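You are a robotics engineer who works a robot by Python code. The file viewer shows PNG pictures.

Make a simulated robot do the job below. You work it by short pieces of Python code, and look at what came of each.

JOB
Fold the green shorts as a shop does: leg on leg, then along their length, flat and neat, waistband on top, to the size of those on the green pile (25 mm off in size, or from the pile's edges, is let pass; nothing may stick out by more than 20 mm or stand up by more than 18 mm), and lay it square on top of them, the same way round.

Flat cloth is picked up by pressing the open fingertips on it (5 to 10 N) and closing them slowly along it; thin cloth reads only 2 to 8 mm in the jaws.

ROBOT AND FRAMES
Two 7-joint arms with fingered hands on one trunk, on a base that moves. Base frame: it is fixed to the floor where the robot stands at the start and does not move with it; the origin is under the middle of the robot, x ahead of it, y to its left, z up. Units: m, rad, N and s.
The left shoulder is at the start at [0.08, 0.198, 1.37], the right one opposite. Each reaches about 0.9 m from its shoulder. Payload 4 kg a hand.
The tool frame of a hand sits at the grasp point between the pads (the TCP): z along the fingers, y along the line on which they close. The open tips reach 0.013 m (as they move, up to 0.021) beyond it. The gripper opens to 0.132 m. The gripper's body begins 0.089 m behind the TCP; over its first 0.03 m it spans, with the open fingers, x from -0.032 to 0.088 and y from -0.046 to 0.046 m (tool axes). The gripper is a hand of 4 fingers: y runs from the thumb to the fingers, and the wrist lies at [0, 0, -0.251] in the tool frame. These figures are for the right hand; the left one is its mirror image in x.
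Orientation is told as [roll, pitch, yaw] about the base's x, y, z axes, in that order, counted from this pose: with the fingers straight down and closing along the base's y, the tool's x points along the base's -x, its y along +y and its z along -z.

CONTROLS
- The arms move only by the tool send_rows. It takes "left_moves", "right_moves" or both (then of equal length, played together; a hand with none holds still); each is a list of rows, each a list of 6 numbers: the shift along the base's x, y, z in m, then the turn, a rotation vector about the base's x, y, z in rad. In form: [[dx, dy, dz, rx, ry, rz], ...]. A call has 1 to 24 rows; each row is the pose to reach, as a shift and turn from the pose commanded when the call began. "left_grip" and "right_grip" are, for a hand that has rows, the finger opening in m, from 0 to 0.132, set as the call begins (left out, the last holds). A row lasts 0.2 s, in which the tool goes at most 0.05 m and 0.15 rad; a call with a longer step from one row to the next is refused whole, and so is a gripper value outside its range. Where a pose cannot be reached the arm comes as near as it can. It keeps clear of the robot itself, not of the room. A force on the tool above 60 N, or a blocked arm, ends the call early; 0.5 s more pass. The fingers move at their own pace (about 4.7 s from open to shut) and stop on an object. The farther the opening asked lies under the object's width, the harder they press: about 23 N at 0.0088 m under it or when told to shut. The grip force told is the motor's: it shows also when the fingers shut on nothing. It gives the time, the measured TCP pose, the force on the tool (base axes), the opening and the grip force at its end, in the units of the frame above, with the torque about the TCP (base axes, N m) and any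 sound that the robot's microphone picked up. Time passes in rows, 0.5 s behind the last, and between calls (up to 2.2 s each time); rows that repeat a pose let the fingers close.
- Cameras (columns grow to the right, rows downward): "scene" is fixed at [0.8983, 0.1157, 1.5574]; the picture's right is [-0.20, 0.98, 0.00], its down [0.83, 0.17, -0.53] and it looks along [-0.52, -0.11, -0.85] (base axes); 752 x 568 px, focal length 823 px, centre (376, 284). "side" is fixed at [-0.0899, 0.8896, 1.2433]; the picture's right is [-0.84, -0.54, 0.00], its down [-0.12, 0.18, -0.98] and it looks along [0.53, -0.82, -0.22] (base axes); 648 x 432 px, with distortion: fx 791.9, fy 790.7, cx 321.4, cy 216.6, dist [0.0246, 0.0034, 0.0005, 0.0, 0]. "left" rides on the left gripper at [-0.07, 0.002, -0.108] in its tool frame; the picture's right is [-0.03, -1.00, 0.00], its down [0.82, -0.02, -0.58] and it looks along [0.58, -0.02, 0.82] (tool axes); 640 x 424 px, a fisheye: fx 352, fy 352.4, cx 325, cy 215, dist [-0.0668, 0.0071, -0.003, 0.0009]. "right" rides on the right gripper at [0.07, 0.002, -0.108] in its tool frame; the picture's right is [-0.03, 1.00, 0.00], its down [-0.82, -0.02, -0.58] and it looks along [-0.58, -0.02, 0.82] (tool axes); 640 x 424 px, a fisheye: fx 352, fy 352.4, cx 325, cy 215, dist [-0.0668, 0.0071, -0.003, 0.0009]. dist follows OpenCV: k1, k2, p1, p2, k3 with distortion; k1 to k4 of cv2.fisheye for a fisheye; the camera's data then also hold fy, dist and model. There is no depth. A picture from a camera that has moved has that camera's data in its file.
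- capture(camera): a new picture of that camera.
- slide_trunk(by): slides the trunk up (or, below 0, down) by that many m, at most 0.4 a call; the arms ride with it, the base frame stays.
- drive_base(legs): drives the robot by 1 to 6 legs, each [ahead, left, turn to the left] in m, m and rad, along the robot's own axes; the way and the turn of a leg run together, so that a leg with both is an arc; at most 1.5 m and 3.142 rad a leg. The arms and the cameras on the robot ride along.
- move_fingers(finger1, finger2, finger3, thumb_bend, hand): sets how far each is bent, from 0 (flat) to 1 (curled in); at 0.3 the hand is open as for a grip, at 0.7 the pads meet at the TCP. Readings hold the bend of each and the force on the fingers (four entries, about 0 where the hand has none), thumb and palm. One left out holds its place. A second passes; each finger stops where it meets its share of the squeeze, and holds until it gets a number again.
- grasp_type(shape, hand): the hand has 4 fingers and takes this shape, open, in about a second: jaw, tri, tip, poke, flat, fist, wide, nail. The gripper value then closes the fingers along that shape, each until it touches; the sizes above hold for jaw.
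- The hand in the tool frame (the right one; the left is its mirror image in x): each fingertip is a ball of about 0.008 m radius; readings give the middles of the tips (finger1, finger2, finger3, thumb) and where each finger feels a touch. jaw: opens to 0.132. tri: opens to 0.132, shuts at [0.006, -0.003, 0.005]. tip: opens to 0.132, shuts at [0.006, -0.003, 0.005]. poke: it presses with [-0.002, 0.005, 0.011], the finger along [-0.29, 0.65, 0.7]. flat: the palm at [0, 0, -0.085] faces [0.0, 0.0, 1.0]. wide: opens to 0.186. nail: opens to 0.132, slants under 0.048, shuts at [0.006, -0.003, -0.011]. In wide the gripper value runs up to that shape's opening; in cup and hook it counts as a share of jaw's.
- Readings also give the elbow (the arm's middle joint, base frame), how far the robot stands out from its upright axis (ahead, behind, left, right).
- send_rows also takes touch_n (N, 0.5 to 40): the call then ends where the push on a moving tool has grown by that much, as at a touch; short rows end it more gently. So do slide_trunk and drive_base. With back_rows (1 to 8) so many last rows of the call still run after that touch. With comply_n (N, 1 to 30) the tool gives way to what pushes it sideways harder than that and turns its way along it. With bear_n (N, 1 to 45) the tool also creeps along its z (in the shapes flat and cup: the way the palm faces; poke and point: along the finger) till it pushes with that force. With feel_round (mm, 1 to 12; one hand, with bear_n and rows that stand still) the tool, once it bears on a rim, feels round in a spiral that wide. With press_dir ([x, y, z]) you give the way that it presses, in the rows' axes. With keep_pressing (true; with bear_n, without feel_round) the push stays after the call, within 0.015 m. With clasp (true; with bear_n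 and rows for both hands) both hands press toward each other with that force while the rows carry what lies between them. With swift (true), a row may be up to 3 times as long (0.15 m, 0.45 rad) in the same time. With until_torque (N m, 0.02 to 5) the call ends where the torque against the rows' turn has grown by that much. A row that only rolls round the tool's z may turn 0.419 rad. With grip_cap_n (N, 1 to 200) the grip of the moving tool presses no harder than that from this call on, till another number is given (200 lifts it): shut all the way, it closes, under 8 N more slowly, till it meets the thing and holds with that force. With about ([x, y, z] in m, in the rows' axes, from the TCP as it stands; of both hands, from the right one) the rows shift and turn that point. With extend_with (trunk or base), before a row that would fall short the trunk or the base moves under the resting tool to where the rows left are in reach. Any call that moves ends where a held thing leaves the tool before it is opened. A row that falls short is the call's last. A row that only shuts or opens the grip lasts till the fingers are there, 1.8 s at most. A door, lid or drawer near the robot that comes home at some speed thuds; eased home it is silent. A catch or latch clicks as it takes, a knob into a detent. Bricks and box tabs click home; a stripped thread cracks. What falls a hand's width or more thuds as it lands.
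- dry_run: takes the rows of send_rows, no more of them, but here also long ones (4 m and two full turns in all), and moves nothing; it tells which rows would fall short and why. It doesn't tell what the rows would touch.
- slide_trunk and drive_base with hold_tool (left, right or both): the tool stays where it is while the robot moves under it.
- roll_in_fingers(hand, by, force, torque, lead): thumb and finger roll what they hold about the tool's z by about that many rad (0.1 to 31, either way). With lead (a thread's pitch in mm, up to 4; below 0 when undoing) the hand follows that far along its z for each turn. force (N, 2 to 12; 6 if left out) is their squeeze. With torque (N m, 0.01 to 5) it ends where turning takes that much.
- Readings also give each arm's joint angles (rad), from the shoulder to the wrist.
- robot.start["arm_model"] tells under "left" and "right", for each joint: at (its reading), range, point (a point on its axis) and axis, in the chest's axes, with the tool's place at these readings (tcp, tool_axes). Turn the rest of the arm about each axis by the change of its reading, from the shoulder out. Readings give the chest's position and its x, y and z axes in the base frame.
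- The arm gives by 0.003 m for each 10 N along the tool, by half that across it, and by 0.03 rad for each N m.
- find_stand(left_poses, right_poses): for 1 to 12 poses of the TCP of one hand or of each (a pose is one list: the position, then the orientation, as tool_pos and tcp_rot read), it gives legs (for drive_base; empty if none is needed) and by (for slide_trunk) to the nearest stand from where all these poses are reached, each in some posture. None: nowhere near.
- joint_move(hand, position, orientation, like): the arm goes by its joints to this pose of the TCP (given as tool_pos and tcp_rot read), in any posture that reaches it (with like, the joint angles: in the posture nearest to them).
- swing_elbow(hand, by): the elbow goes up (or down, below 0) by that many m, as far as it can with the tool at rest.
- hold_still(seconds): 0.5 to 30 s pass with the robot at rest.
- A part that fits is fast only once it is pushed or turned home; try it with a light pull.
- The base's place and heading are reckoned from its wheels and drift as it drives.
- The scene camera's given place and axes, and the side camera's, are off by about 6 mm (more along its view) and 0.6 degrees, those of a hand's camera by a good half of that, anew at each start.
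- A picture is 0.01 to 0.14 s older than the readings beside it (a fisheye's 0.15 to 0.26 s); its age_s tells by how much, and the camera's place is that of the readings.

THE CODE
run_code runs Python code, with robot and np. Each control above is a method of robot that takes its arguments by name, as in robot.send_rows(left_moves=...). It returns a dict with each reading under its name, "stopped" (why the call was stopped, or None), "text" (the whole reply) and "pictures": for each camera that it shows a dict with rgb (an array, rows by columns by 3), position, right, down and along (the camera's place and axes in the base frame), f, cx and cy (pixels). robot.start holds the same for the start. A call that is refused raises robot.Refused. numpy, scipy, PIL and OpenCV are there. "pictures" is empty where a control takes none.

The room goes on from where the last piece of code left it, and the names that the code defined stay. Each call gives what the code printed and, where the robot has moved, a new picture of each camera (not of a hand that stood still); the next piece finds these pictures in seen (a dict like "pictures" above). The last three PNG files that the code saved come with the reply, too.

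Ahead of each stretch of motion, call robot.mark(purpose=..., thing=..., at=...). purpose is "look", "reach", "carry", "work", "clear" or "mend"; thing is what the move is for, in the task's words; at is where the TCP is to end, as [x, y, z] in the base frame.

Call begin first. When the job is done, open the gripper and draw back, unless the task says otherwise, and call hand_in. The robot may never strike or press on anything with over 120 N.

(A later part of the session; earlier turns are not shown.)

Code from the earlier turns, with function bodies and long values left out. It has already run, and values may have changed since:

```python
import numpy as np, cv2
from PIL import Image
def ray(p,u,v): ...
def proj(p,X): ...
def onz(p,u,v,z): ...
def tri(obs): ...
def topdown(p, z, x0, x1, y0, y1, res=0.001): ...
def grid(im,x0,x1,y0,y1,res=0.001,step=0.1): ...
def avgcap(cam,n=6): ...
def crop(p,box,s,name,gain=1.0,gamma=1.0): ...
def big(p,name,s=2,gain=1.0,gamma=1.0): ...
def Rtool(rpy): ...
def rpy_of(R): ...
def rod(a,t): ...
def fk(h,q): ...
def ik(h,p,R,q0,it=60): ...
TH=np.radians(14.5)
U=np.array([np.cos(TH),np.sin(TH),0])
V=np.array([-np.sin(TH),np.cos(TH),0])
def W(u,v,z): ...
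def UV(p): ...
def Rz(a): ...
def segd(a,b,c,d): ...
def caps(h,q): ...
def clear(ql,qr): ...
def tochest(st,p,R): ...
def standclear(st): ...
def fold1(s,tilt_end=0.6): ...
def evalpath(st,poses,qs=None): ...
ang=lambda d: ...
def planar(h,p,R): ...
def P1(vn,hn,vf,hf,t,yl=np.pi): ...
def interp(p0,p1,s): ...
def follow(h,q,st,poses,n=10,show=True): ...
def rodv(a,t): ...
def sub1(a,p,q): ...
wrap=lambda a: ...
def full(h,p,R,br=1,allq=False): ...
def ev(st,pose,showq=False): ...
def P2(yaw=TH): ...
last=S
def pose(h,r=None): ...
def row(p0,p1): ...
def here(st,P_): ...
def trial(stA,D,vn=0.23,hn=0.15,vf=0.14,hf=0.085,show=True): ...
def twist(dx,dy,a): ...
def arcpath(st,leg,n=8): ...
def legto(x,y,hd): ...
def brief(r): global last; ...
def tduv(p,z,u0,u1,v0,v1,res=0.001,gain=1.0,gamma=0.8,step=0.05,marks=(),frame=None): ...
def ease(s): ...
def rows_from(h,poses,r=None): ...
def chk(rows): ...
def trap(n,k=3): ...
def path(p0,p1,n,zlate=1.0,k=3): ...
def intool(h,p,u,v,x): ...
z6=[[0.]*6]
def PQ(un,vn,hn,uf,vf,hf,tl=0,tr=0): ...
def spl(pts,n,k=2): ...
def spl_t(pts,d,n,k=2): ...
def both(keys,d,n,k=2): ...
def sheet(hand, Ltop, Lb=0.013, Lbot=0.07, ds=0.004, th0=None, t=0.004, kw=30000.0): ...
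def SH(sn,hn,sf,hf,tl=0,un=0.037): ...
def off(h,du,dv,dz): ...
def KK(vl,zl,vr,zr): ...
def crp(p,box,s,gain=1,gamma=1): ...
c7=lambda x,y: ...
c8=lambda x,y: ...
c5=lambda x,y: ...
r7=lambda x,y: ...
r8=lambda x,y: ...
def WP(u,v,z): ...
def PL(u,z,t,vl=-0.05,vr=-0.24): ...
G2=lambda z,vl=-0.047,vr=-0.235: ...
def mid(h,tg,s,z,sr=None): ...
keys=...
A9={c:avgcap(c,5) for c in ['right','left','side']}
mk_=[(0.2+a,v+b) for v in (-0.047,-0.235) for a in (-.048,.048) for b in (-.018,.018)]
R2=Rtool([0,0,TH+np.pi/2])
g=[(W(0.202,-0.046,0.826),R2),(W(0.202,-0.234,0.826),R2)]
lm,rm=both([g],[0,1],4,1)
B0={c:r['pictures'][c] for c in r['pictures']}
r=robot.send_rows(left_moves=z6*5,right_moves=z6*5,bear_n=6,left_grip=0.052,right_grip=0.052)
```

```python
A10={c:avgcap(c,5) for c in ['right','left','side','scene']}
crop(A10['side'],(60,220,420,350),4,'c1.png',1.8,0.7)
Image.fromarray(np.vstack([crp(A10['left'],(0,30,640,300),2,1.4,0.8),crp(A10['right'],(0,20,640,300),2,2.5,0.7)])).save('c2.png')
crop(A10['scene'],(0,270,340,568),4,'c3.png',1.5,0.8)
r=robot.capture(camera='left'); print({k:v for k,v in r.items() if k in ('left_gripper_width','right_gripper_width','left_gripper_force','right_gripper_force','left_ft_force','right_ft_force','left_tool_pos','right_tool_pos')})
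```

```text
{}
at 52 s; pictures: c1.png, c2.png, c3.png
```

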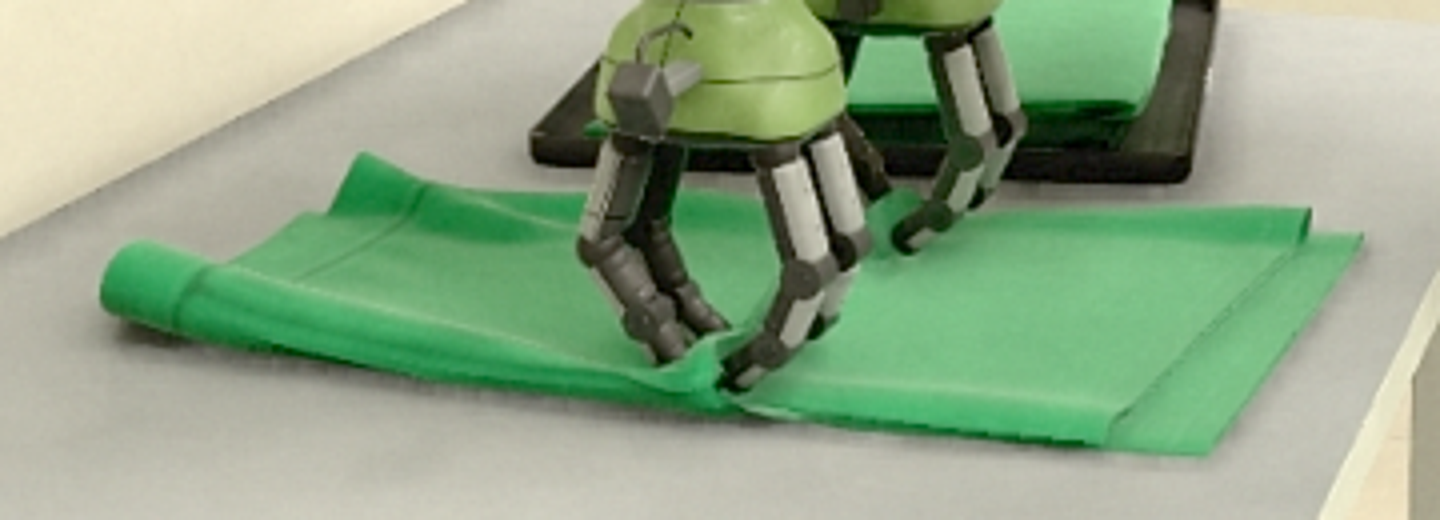

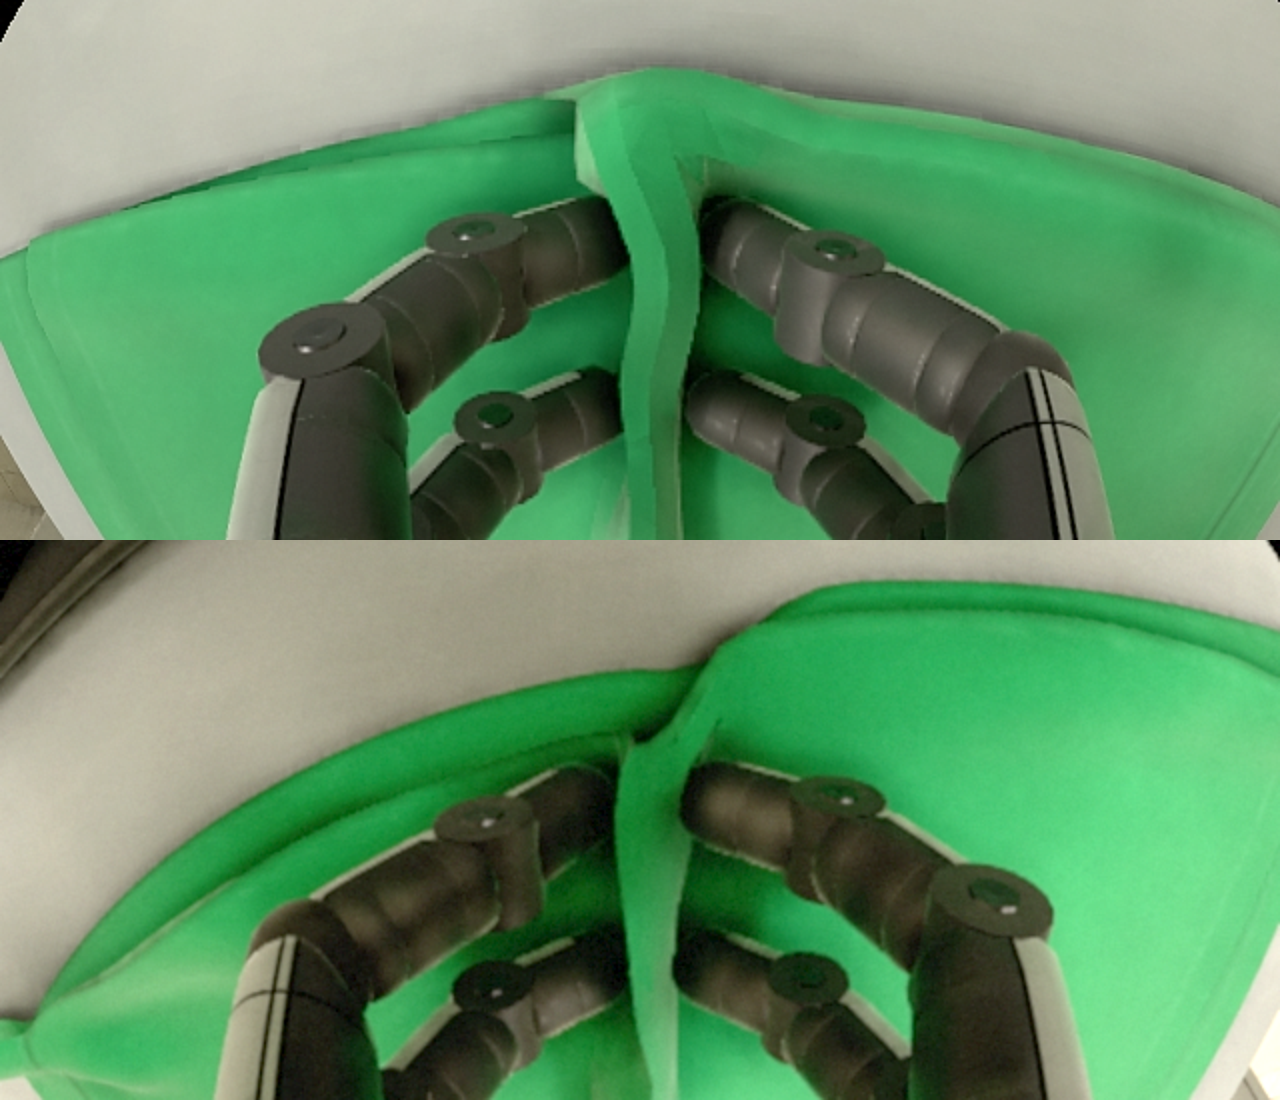

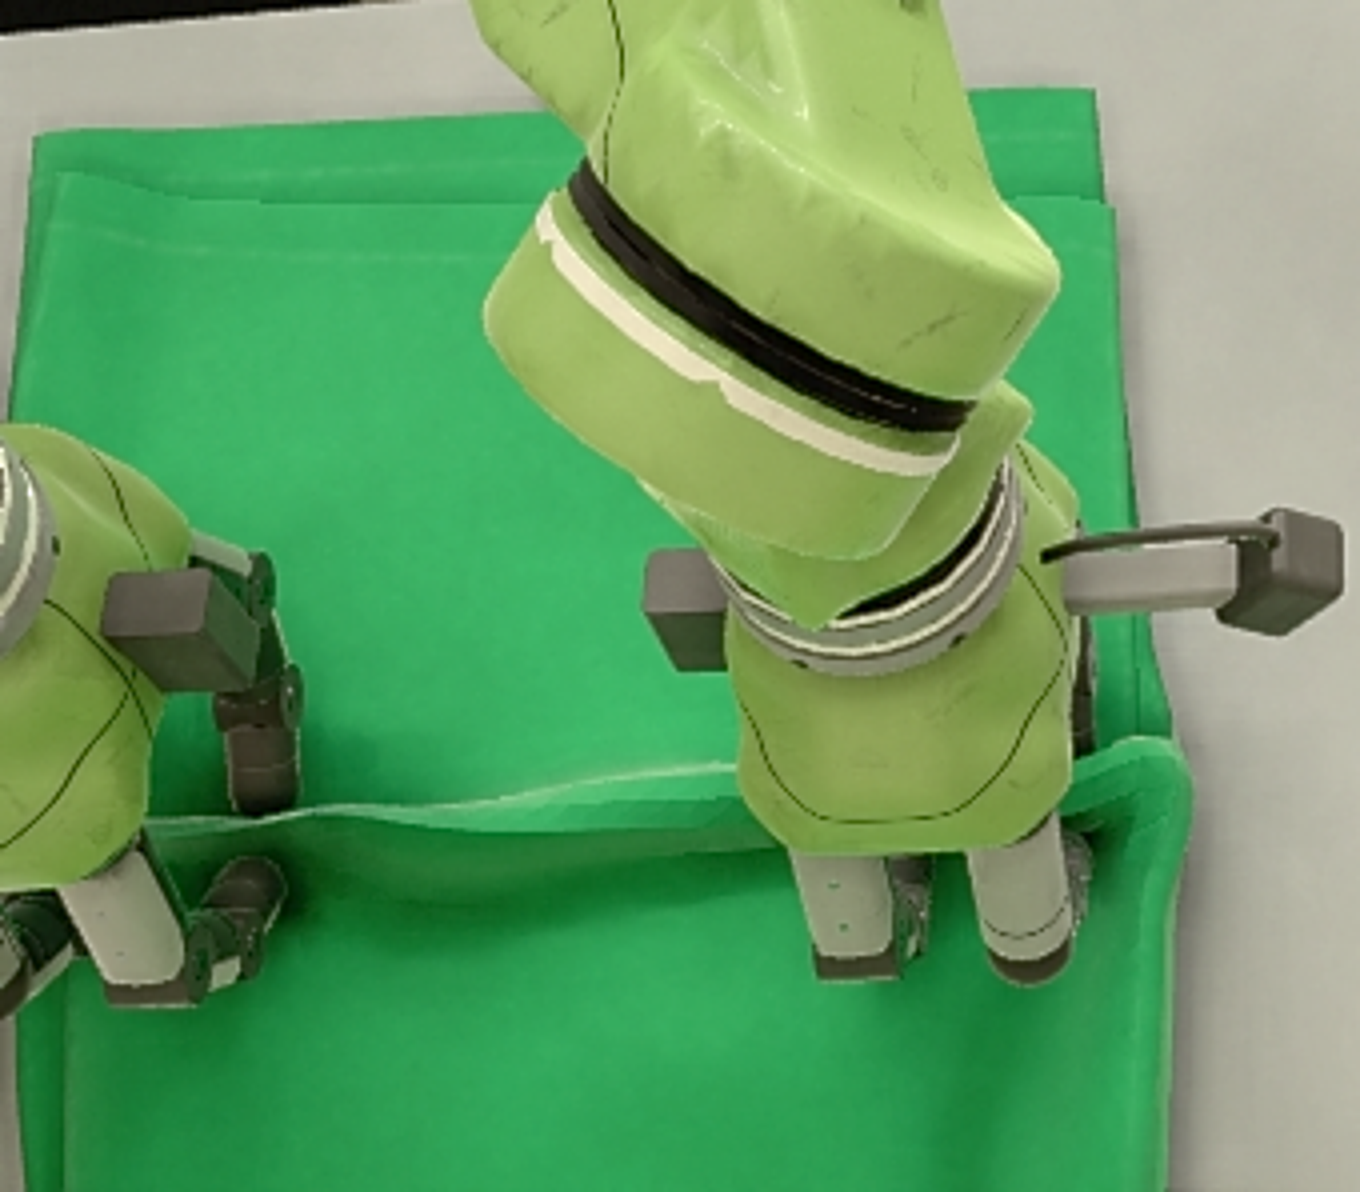

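```python
robot.mark(purpose='mend',thing='green shorts: spread the upper leg back after a pinch that missed the lower leg',at=[float(x) for x in last['left_tool_pos']])
n=12
rm=[[*map(float,0.006*s*V),0,0,0] for s in np.linspace(0,1,n+1)[1:]]
r=robot.send_rows(left_moves=z6*n,right_moves=rm,bear_n=5,left_grip=0.078,right_grip=0.078); brief(r); print(r['left_fingertips'],r['right_fingertips'])
```

```text
t 56.3 stopped None base [0.3742, -0.4599, 1.01] chest z 1.388
  left pos [0.6687, -0.049, 0.8166] uv [ 0.2048 -0.0457  0.8166] rot [-0.012, -0.004, 1.819] F [2.0, 1.8, 5.3] w 0.0338 gf 0.1 ff [0.1, 0.0, 0.0, 0.0, 0.0, 0.0] q [-0.483, 0.197, 0.593, 0.691, 2.594, 1.772, -0.826]
  right pos [0.7119, -0.2272, 0.8175] uv [ 0.202  -0.2291  0.8175] rot [0.0, 0.002, 1.826] F [1.0, -3.5, 6.3] w 0.0272 gf 0.7 ff [0.1, 0.0, 0.0, 0.1, 0.0, 0.1] q [-0.131, -0.459, 0.658, 1.452, 2.461, 2.032, 0.208]
[[-0.0183, 0.0212, 0.0037], [0.0177, 0.0206, 0.0038], [0.0177, -0.0236, 0.0044], [-0.0173, -0.0249, 0.0052]] [[0.0178, 0.0194, 0.0045], [-0.018, 0.0184, 0.0032], [-0.0182, -0.0189, 0.0034], [0.0187, -0.0222, 0.0056]]
at 56 s; pictures: scene, right, left, side
```

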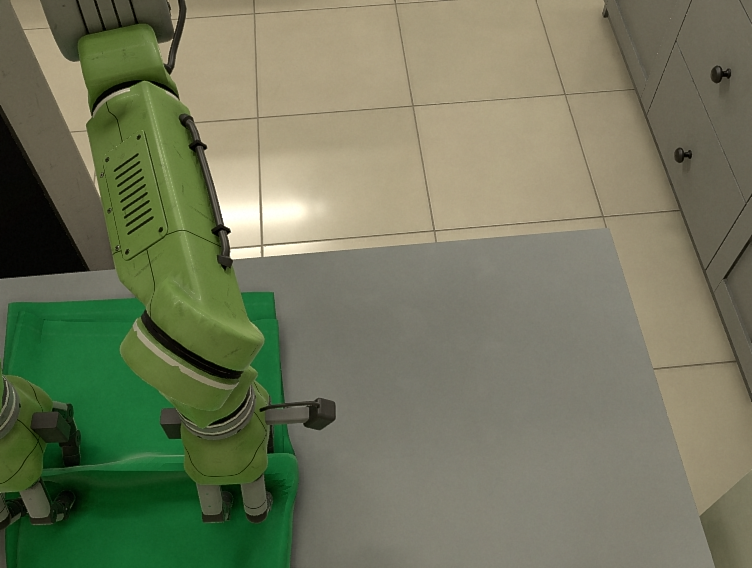

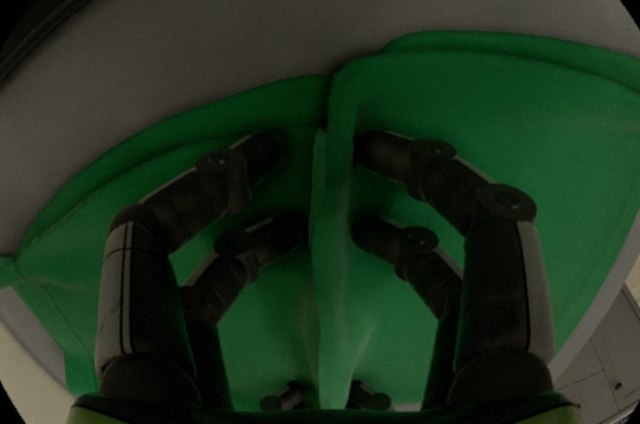

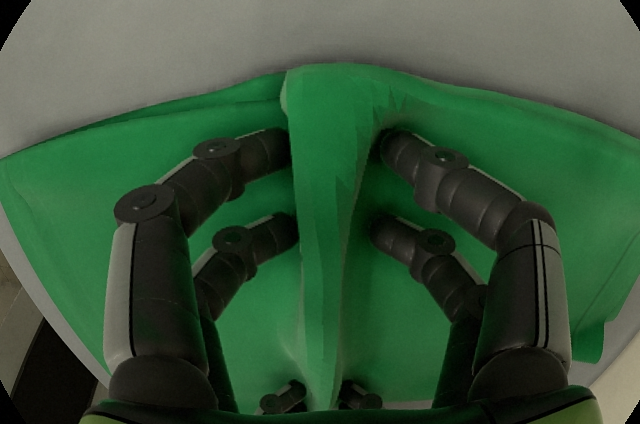

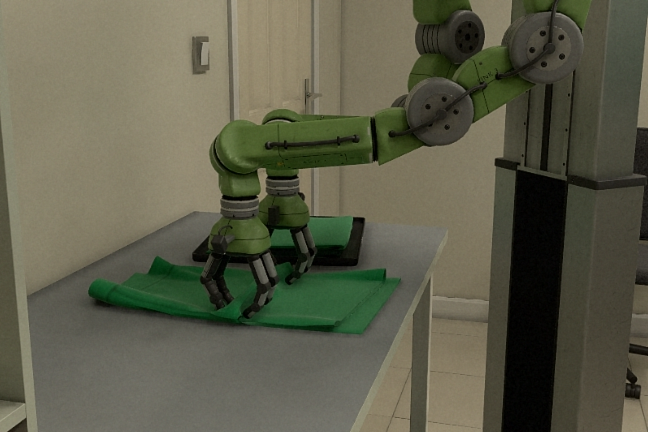

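```python
print(last['text'])
A11={c:avgcap(c,5) for c in ['right','left','side','scene']}
crop(A11['side'],(60,220,420,350),4,'c1.png',1.8,0.7)
Image.fromarray(np.vstack([crp(A11['left'],(0,30,640,400),2,1.4,0.8),crp(A11['right'],(0,20,640,400),2,2.5,0.7)])).save('c2.png')
crop(A11['scene'],(0,270,340,568),4,'c3.png',1.5,0.8)
print(robot.capture(camera='left')['text'])
```

```text
time_s: 56.3
left_tool_pos: [0.6687, -0.049, 0.8166]
left_tcp_rot: [-0.012, -0.004, 1.819]
left_ft_force: [2.0, 1.8, 5.3]
left_torque: [0.01, -0.09, -0.03]
left_gripper_width: 0.0338
left_gripper_force: 0.1
left_shape: jaw
left_bend: [0.63, 0.63, 0.61, 0.59]
left_finger forces: [0.1, 0.0, 0.0, 0.0, 0.0, 0.0]
left_fingertips: [[-0.0183, 0.0212, 0.0037], [0.0177, 0.0206, 0.0038], [0.0177, -0.0236, 0.0044], [-0.0173, -0.0249, 0.0052]]
left_joint angles: [-0.483, 0.197, 0.593, 0.691, 2.594, 1.772, -0.826]
left_elbow: [0.405, -0.201, 1.131]
right_tool_pos: [0.7119, -0.2272, 0.8175]
right_tcp_rot: [0.0, 0.002, 1.826]
right_ft_force: [1.0, -3.5, 6.3]
right_torque: [-0.1, -0.14, -0.08]
right_gripper_width: 0.0272
right_gripper_force: 0.7
right_shape: jaw
right_bend: [0.64, 0.64, 0.64, 0.61]
right_finger forces: [0.1, 0.0, 0.0, 0.1, 0.0, 0.1]
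right_fingertips: [[0.0178, 0.0194, 0.0045], [-0.018, 0.0184, 0.0032], [-0.0182, -0.0189, 0.0034], [0.0187, -0.0222, 0.0056]]
right_joint angles: [-0.131, -0.459, 0.658, 1.452, 2.461, 2.032, 0.208]
right_elbow: [0.583, -0.506, 1.08]
left joints allow a turn about the tool's z of: [2.269, -3.84]
right joints allow a turn about the tool's z of: [2.793, -3.316]
trunk travel left (down, up): [-0.797, 0.043]
robot x, y, heading: [0.3742, -0.4599, 1.01]
stands out: [0.58, 0.28, 0.29, 0.28]
chest position: [0.3764, -0.4632, 1.388]
chest axes: [[0.5333, 0.8459, -0.0003], [-0.8459, 0.5333, 0.0008], [0.0009, -0.0002, 1.0]]
taken
at 56 s; pictures: c1.png, c2.png, c3.png
```

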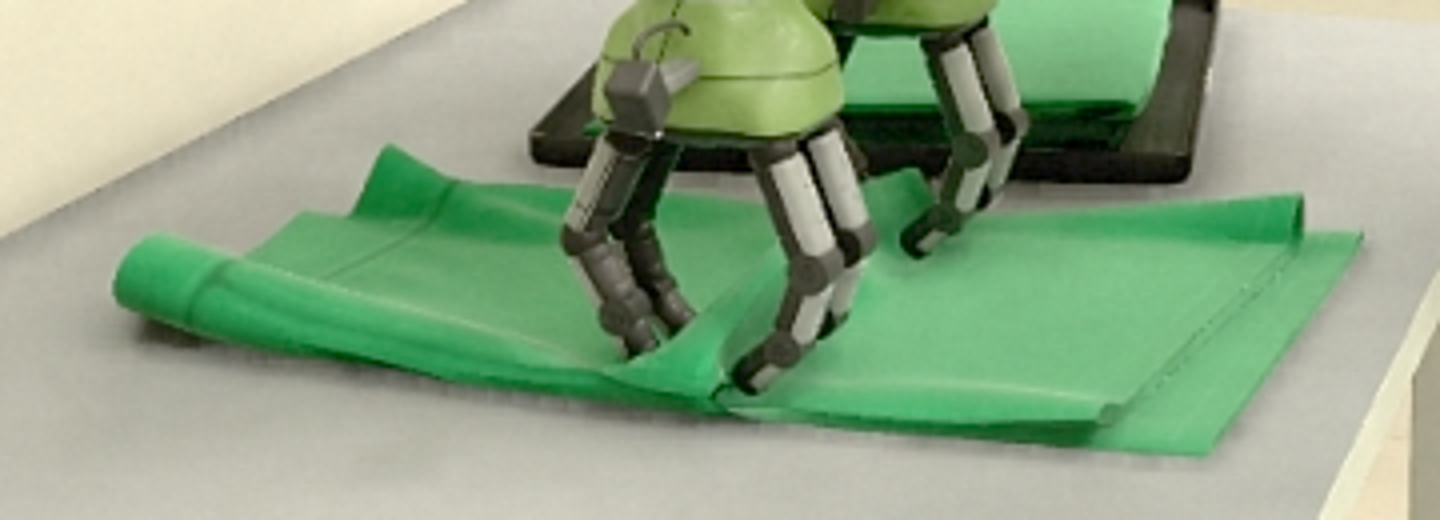

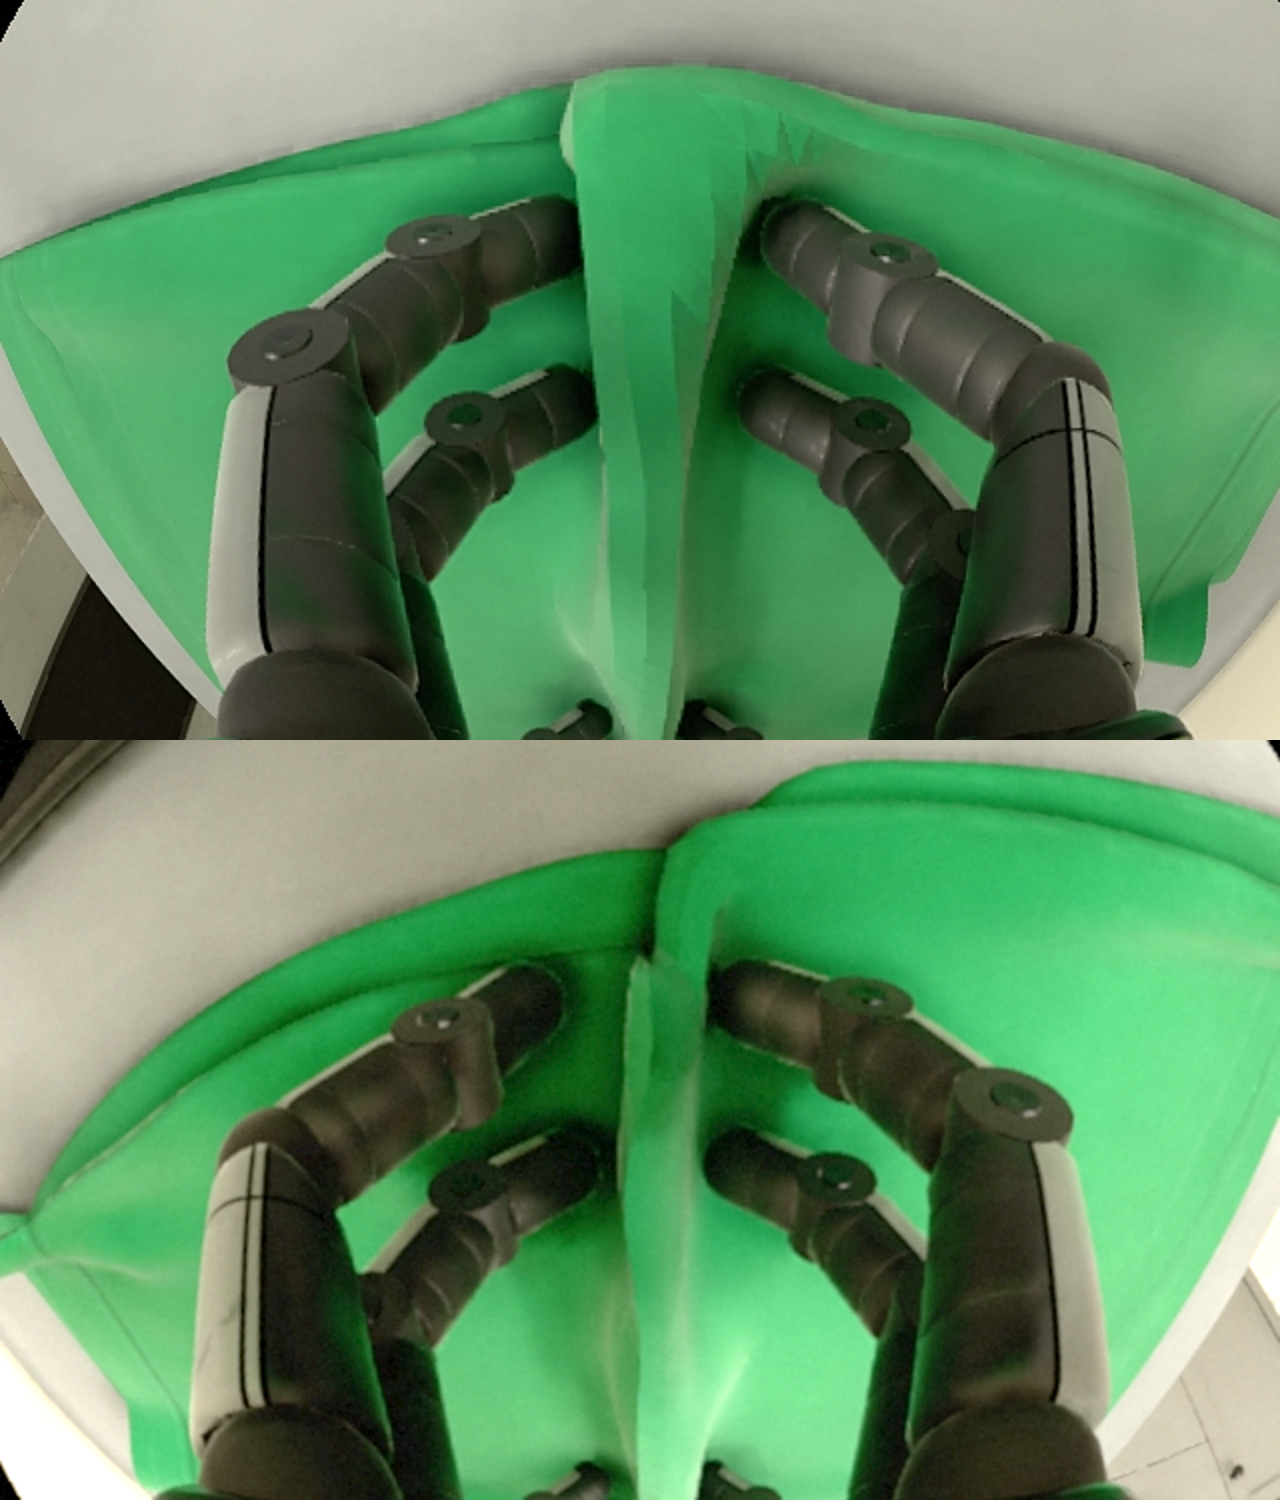

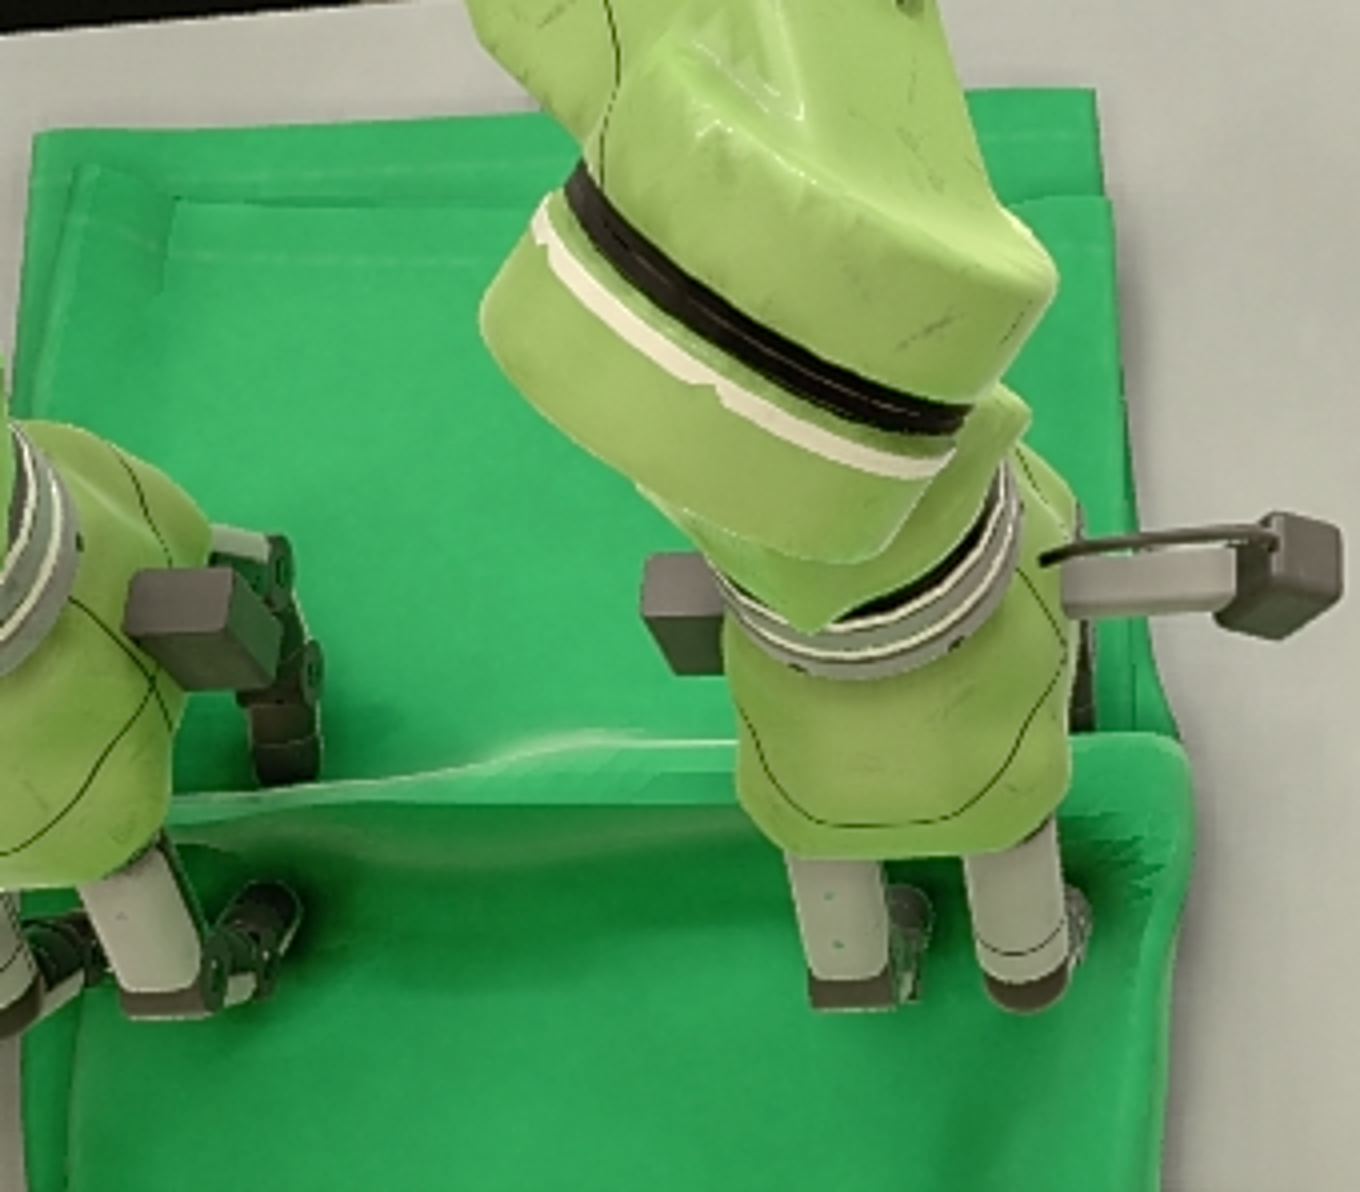

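```python
robot.mark(purpose='mend',thing='green shorts: pull the upper leg flat again',at=[float(x) for x in W(0.065,-0.16,0.82)])
keys=[[off('left',0,0,0.055),off('right',0,0,0.055)]]
lm,rm=both(keys,[0,1],3,1)
r=robot.send_rows(left_moves=lm,right_moves=rm); brief(r)
g=[(W(0.068,-0.16,0.827),R2),(W(0.412,-0.112,0.829),R2)]
keys=[[(W(0.14,-0.085,0.875),R2),(W(0.31,-0.18,0.877),R2)],[(W(0.072,-0.155,0.86),R2),(W(0.405,-0.117,0.862),R2)],g]
lm,rm=both(keys,[0,0.35,0.72,1],14,1)
t=robot.dry_run(left_moves=lm,right_moves=rm)['text']; print(t)
if t.startswith('every'):
    r=robot.send_rows(left_moves=lm,right_moves=rm,left_grip=0.0,right_grip=0.0); brief(r)
```

```text
steps (np.float64(0.0275), np.float64(0.0)) (np.float64(0.0275), np.float64(0.0))
t 57.5 stopped None base [0.3741, -0.4599, 1.01] chest z 1.3879
  left pos [0.6657, -0.0495, 0.8674] uv [ 0.2017 -0.0455  0.8674] rot [-0.004, 0.0, 1.82] F [-1.0, 2.0, -2.8] w 0.0688 gf 0.0 ff [0.0, 0.0, 0.0, 0.1, 0.1, 0.1] q [-0.483, 0.112, 0.757, 0.752, 2.494, 1.976, -0.925]
  right pos [0.7111, -0.2262, 0.87] uv [ 0.2015 -0.2279  0.87  ] rot [0.003, 0.0, 1.824] F [-0.1, 1.0, -2.6] w 0.0672 gf 0.1 ff [0.0, 0.0, 0.0, 0.0, 0.1, 0.1] q [-0.131, -0.529, 0.801, 1.518, 2.339, 2.246, 0.082]
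steps (np.float64(0.0257), np.float64(0.0017)) (np.float64(0.0301), np.float64(0.0009))
every row is in reach
left fingertips at the last pose, as now bent (base frame): [[0.517, -0.188, 0.822], [0.526, -0.223, 0.821], [0.613, -0.2, 0.822], [0.605, -0.165, 0.822]]
right fingertips at the last pose, as now bent (base frame): [[0.847, -0.09, 0.824], [0.838, -0.055, 0.824], [0.925, -0.032, 0.824], [0.934, -0.068, 0.824]]
t 60.9 stopped None base [0.3742, -0.4599, 1.01] chest z 1.3879
  left pos [0.5655, -0.1946, 0.8266] uv [ 0.0684 -0.1609  0.8266] rot [0.003, -0.003, 1.82] F [-0.9, -0.5, -2.6] w 0.0 gf 3.0 ff [0.0, 0.0, 0.0, 0.0, 0.0, 0.0] q [-0.721, -0.483, 0.887, 1.22, 2.484, 1.986, -0.693]
  right pos [0.8861, -0.0609, 0.8292] uv [ 0.4123 -0.1117  0.8292] rot [0.003, 0.0, 1.824] F [0.2, 0.2, -0.1] w 0.0 gf 2.9 ff [0.0, 0.1, 0.0, 0.0, 0.0, 0.0] q [0.038, 0.543, 0.257, 0.656, 2.602, 1.752, 0.176]
at 61 s; pictures: scene, right, left, side
```

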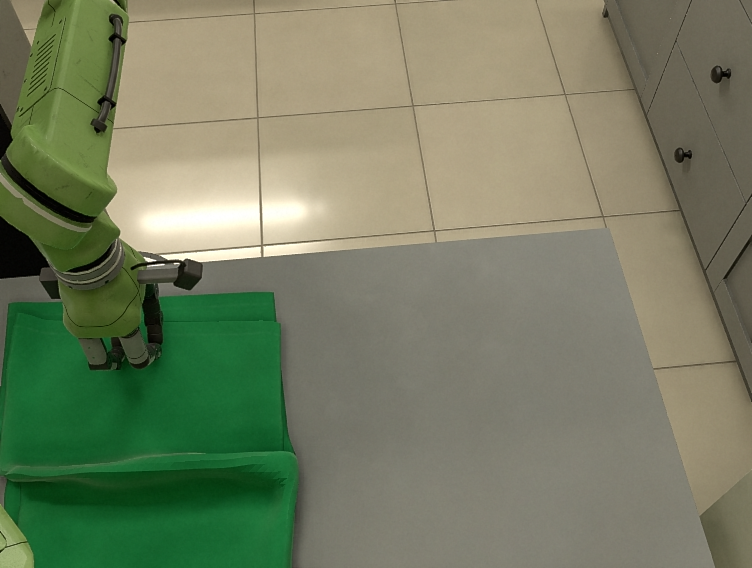

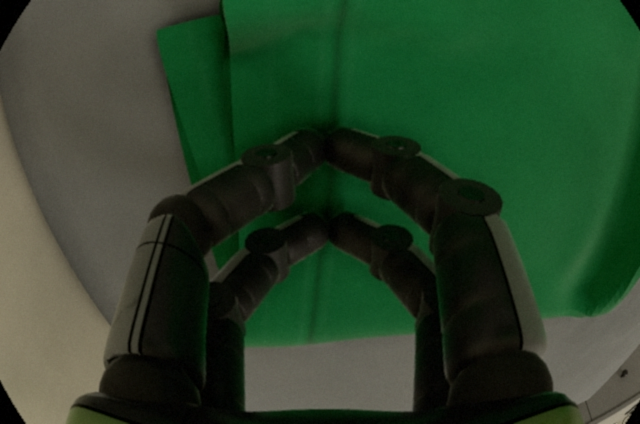

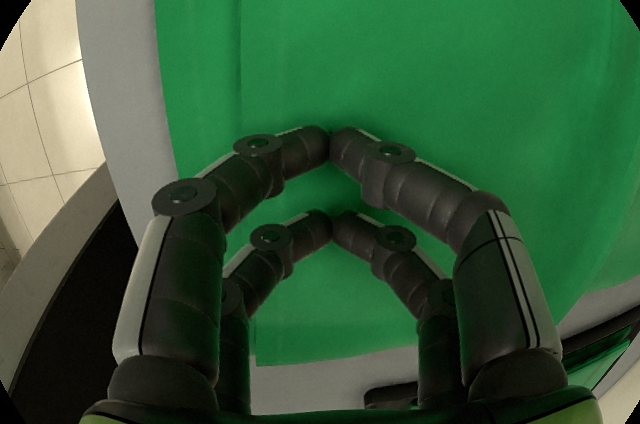

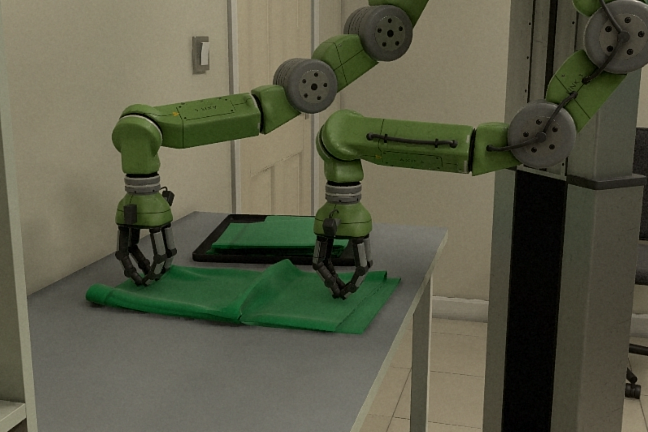

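```python
A12={c:avgcap(c,4) for c in ['right','left','side']}
Image.fromarray(np.hstack([tduv(A12['left'],0.805,-0.05,0.25,-0.35,0.0,0.0005,1.2,step=0.025),tduv(A12['right'],0.806,0.25,0.55,-0.25,0.1,0.0005,1.9,step=0.025)])).save('c1.png')
crop(A12['side'],(60,220,420,350),4,'c2.png',1.8,0.7)
```

```text
Traceback (most recent call last):
  File "code47", line 3, in <module>
    Image.fromarray(np.hstack([tduv(A12['left'],0.805,-0.05,0.25,-0.35,0.0,0.0005,1.2,step=0.025),tduv(A12['right'],0.806,0.25,0.55,-0.25,0.1,0.0005,1.9,step=0.025)])).save('c1.png')
                    ~~~~~~~~~^^^^^^^^^^^^^^^^^^^^^^^^^^^^^^^^^^^^^^^^^^^^^^^^^^^^^^^^^^^^^^^^^^^^^^^^^^^^^^^^^^^^^^^^^^^^^^^^^^^^^^^^^^^^^^^^^^^^^^^^^^^^^^^^^^^^^^^^^
ValueError: all the input array dimensions except for the concatenation axis must match exactly, but along dimension 0, the array at index 0 has size 600 and the array at index 1 has size 601
at 61 s; pictures: none, as the robot has not moved
```

```python
def hs(*ims):
    h=min(i.shape[0] for i in ims); return Image.fromarray(np.hstack([i[:h] for i in ims]))
hs(tduv(A12['left'],0.805,-0.05,0.25,-0.35,0.0,0.0005,1.2,step=0.025),tduv(A12['right'],0.806,0.25,0.55,-0.25,0.1,0.0005,1.9,step=0.025)).save('c1.png')
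crop(A12['side'],(60,220,420,350),4,'c2.png',1.8,0.7)
```

```text
at 61 s; pictures: c1.png, c2.png
```

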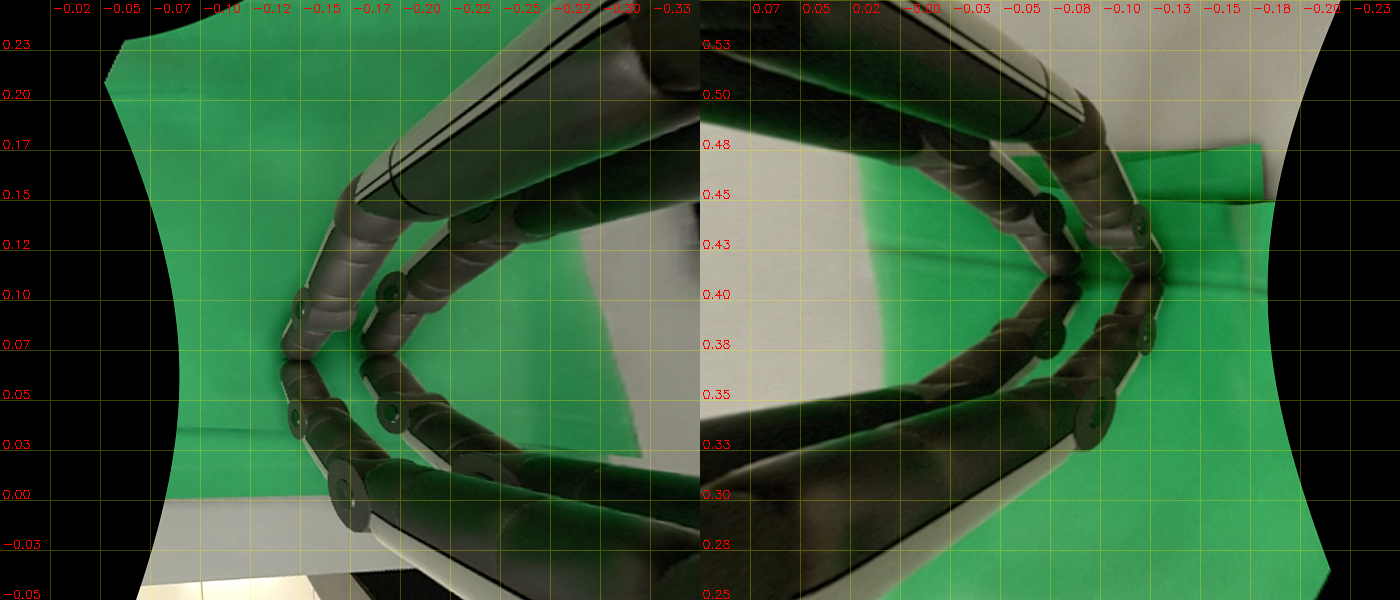

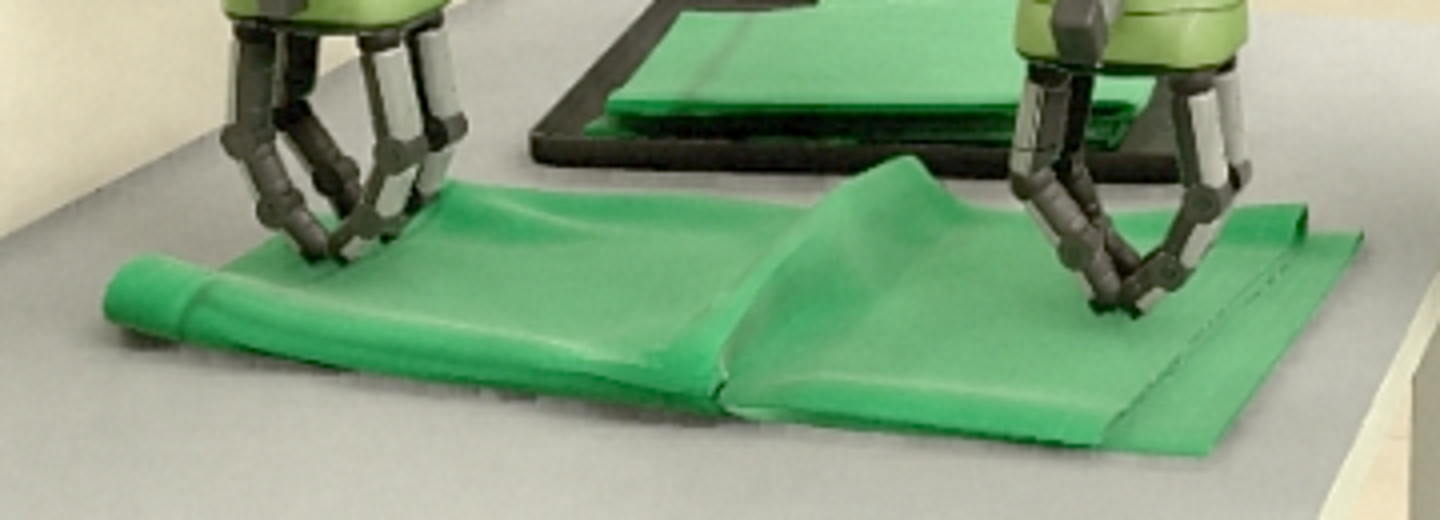

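```python
ss=[0,0,0,0]+list(trap(8,1))
lm=[[*map(float,-0.029*s*U),0,0,0] for s in ss]; rm=[[*map(float,0.025*s*U),0,0,0] for s in ss]
r=robot.send_rows(left_moves=lm,right_moves=rm,bear_n=3); brief(r); print(r['left_fingertips'],r['right_fingertips'])
```

```text
t 63.7 stopped None base [0.3741, -0.4599, 1.01] chest z 1.388
  left pos [0.5394, -0.2009, 0.8167] uv [ 0.0416 -0.1604  0.8167] rot [-0.005, -0.003, 1.82] F [0.7, 2.2, 3.2] w 0.0 gf 23.1 ff [0.1, 0.0, 0.0, 0.1, 0.0, 0.1] q [-0.716, -0.569, 0.871, 1.293, 2.508, 1.937, -0.674]
  right pos [0.9093, -0.0547, 0.8196] uv [ 0.4363 -0.1115  0.8196] rot [0.005, 0.0, 1.824] F [-6.0, 0.7, 3.2] w 0.0 gf 22.8 ff [0.0, 0.0, 0.0, 0.1, 0.0, 0.1] q [0.068, 0.75, 0.089, 0.49, 2.674, 1.588, 0.216]
[[-0.0186, 0.0072, 0.0042], [0.0182, 0.0034, 0.0043], [0.0189, -0.0075, 0.0043], [-0.0181, -0.003, 0.004]] [[0.0182, 0.0066, 0.0054], [-0.0182, 0.0067, 0.0048], [-0.0184, -0.0027, 0.004], [0.0193, -0.0031, 0.0043]]
at 64 s; pictures: scene, right, left, side
```

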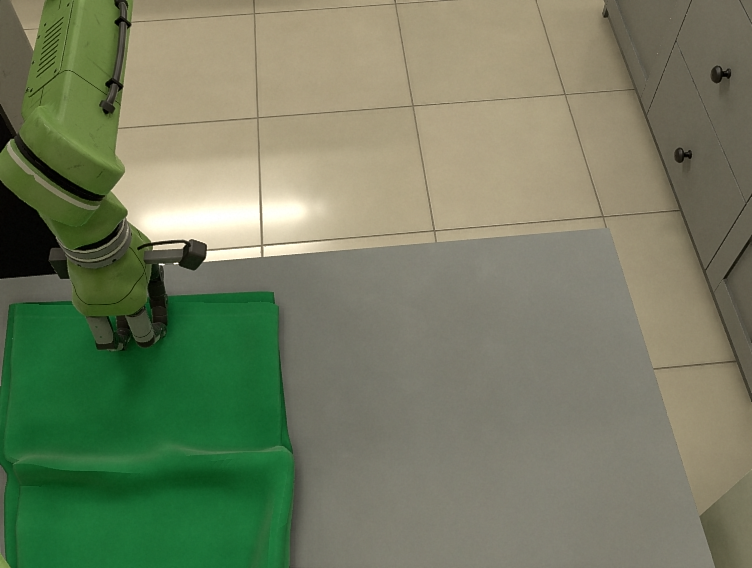

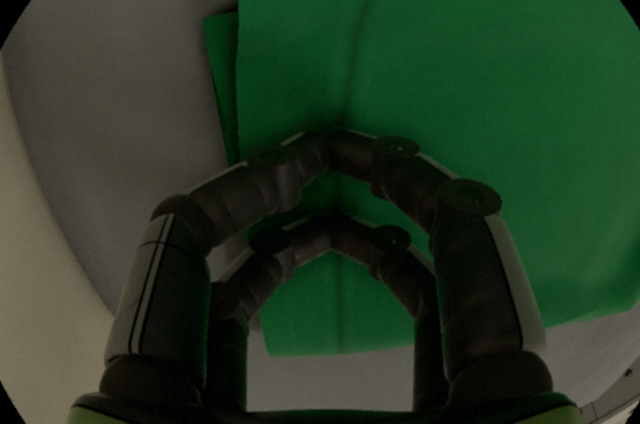

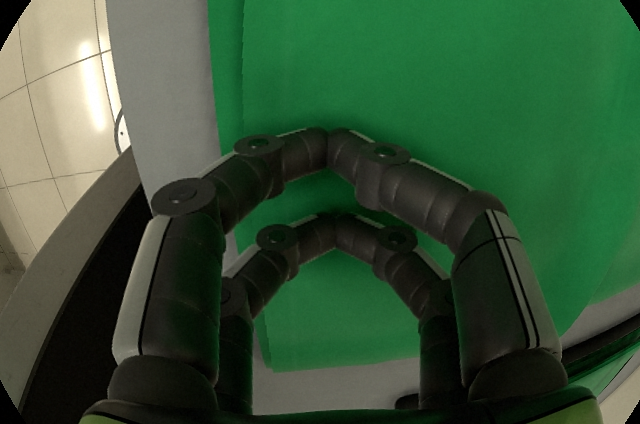

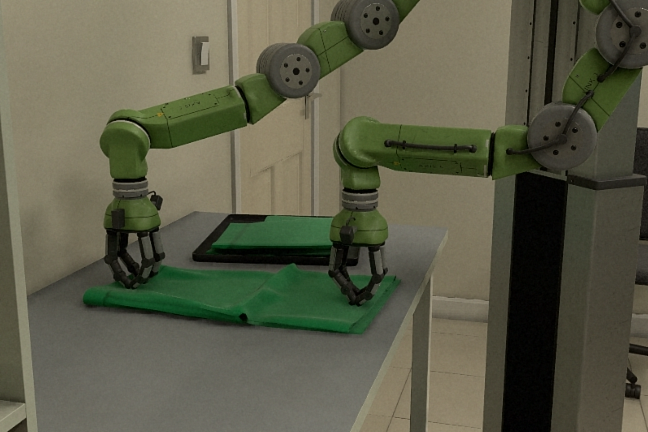

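```python
ss=list(trap(6,1))
lm=[[*map(float,-0.013*s*U),0,0,0] for s in ss]; rm=[[*map(float,0.010*s*U),0,0,0] for s in ss]
r=robot.send_rows(left_moves=lm,right_moves=rm,bear_n=3); brief(r)
A13={c:avgcap(c,4) for c in ['right','left','side','scene']}
hs(tduv(A13['left'],0.805,-0.05,0.25,-0.35,0.0,0.0005,1.2,step=0.025),tduv(A13['right'],0.806,0.25,0.55,-0.25,0.1,0.0005,1.9,step=0.025)).save('c1.png')
crop(A13['side'],(60,220,420,350),4,'c2.png',1.8,0.7)
crop(A13['scene'],(0,270,340,568),4,'c3.png',1.5,0.8)
```

```text
t 65.7 stopped None base [0.3742, -0.4599, 1.01] chest z 1.388
  left pos [0.5266, -0.2042, 0.8169] uv [ 0.0283 -0.1604  0.8169] rot [-0.005, -0.003, 1.82] F [2.9, 2.2, 2.0] w 0.0 gf 22.8 ff [0.0, 0.0, 0.0, 0.1, 0.1, 0.1] q [-0.714, -0.616, 0.876, 1.335, 2.51, 1.934, -0.674]
  right pos [0.9193, -0.0514, 0.8199] uv [ 0.4468 -0.1108  0.8199] rot [0.002, 0.002, 1.829] F [-5.4, -0.6, 2.7] w 0.0 gf 22.9 ff [0.0, 0.0, 0.0, 0.0, 0.0, 0.1] q [0.077, 0.859, 0.002, 0.412, 2.7, 1.513, 0.232]
at 66 s; pictures: scene, right, left, side, c1.png, c2.png, c3.png
```

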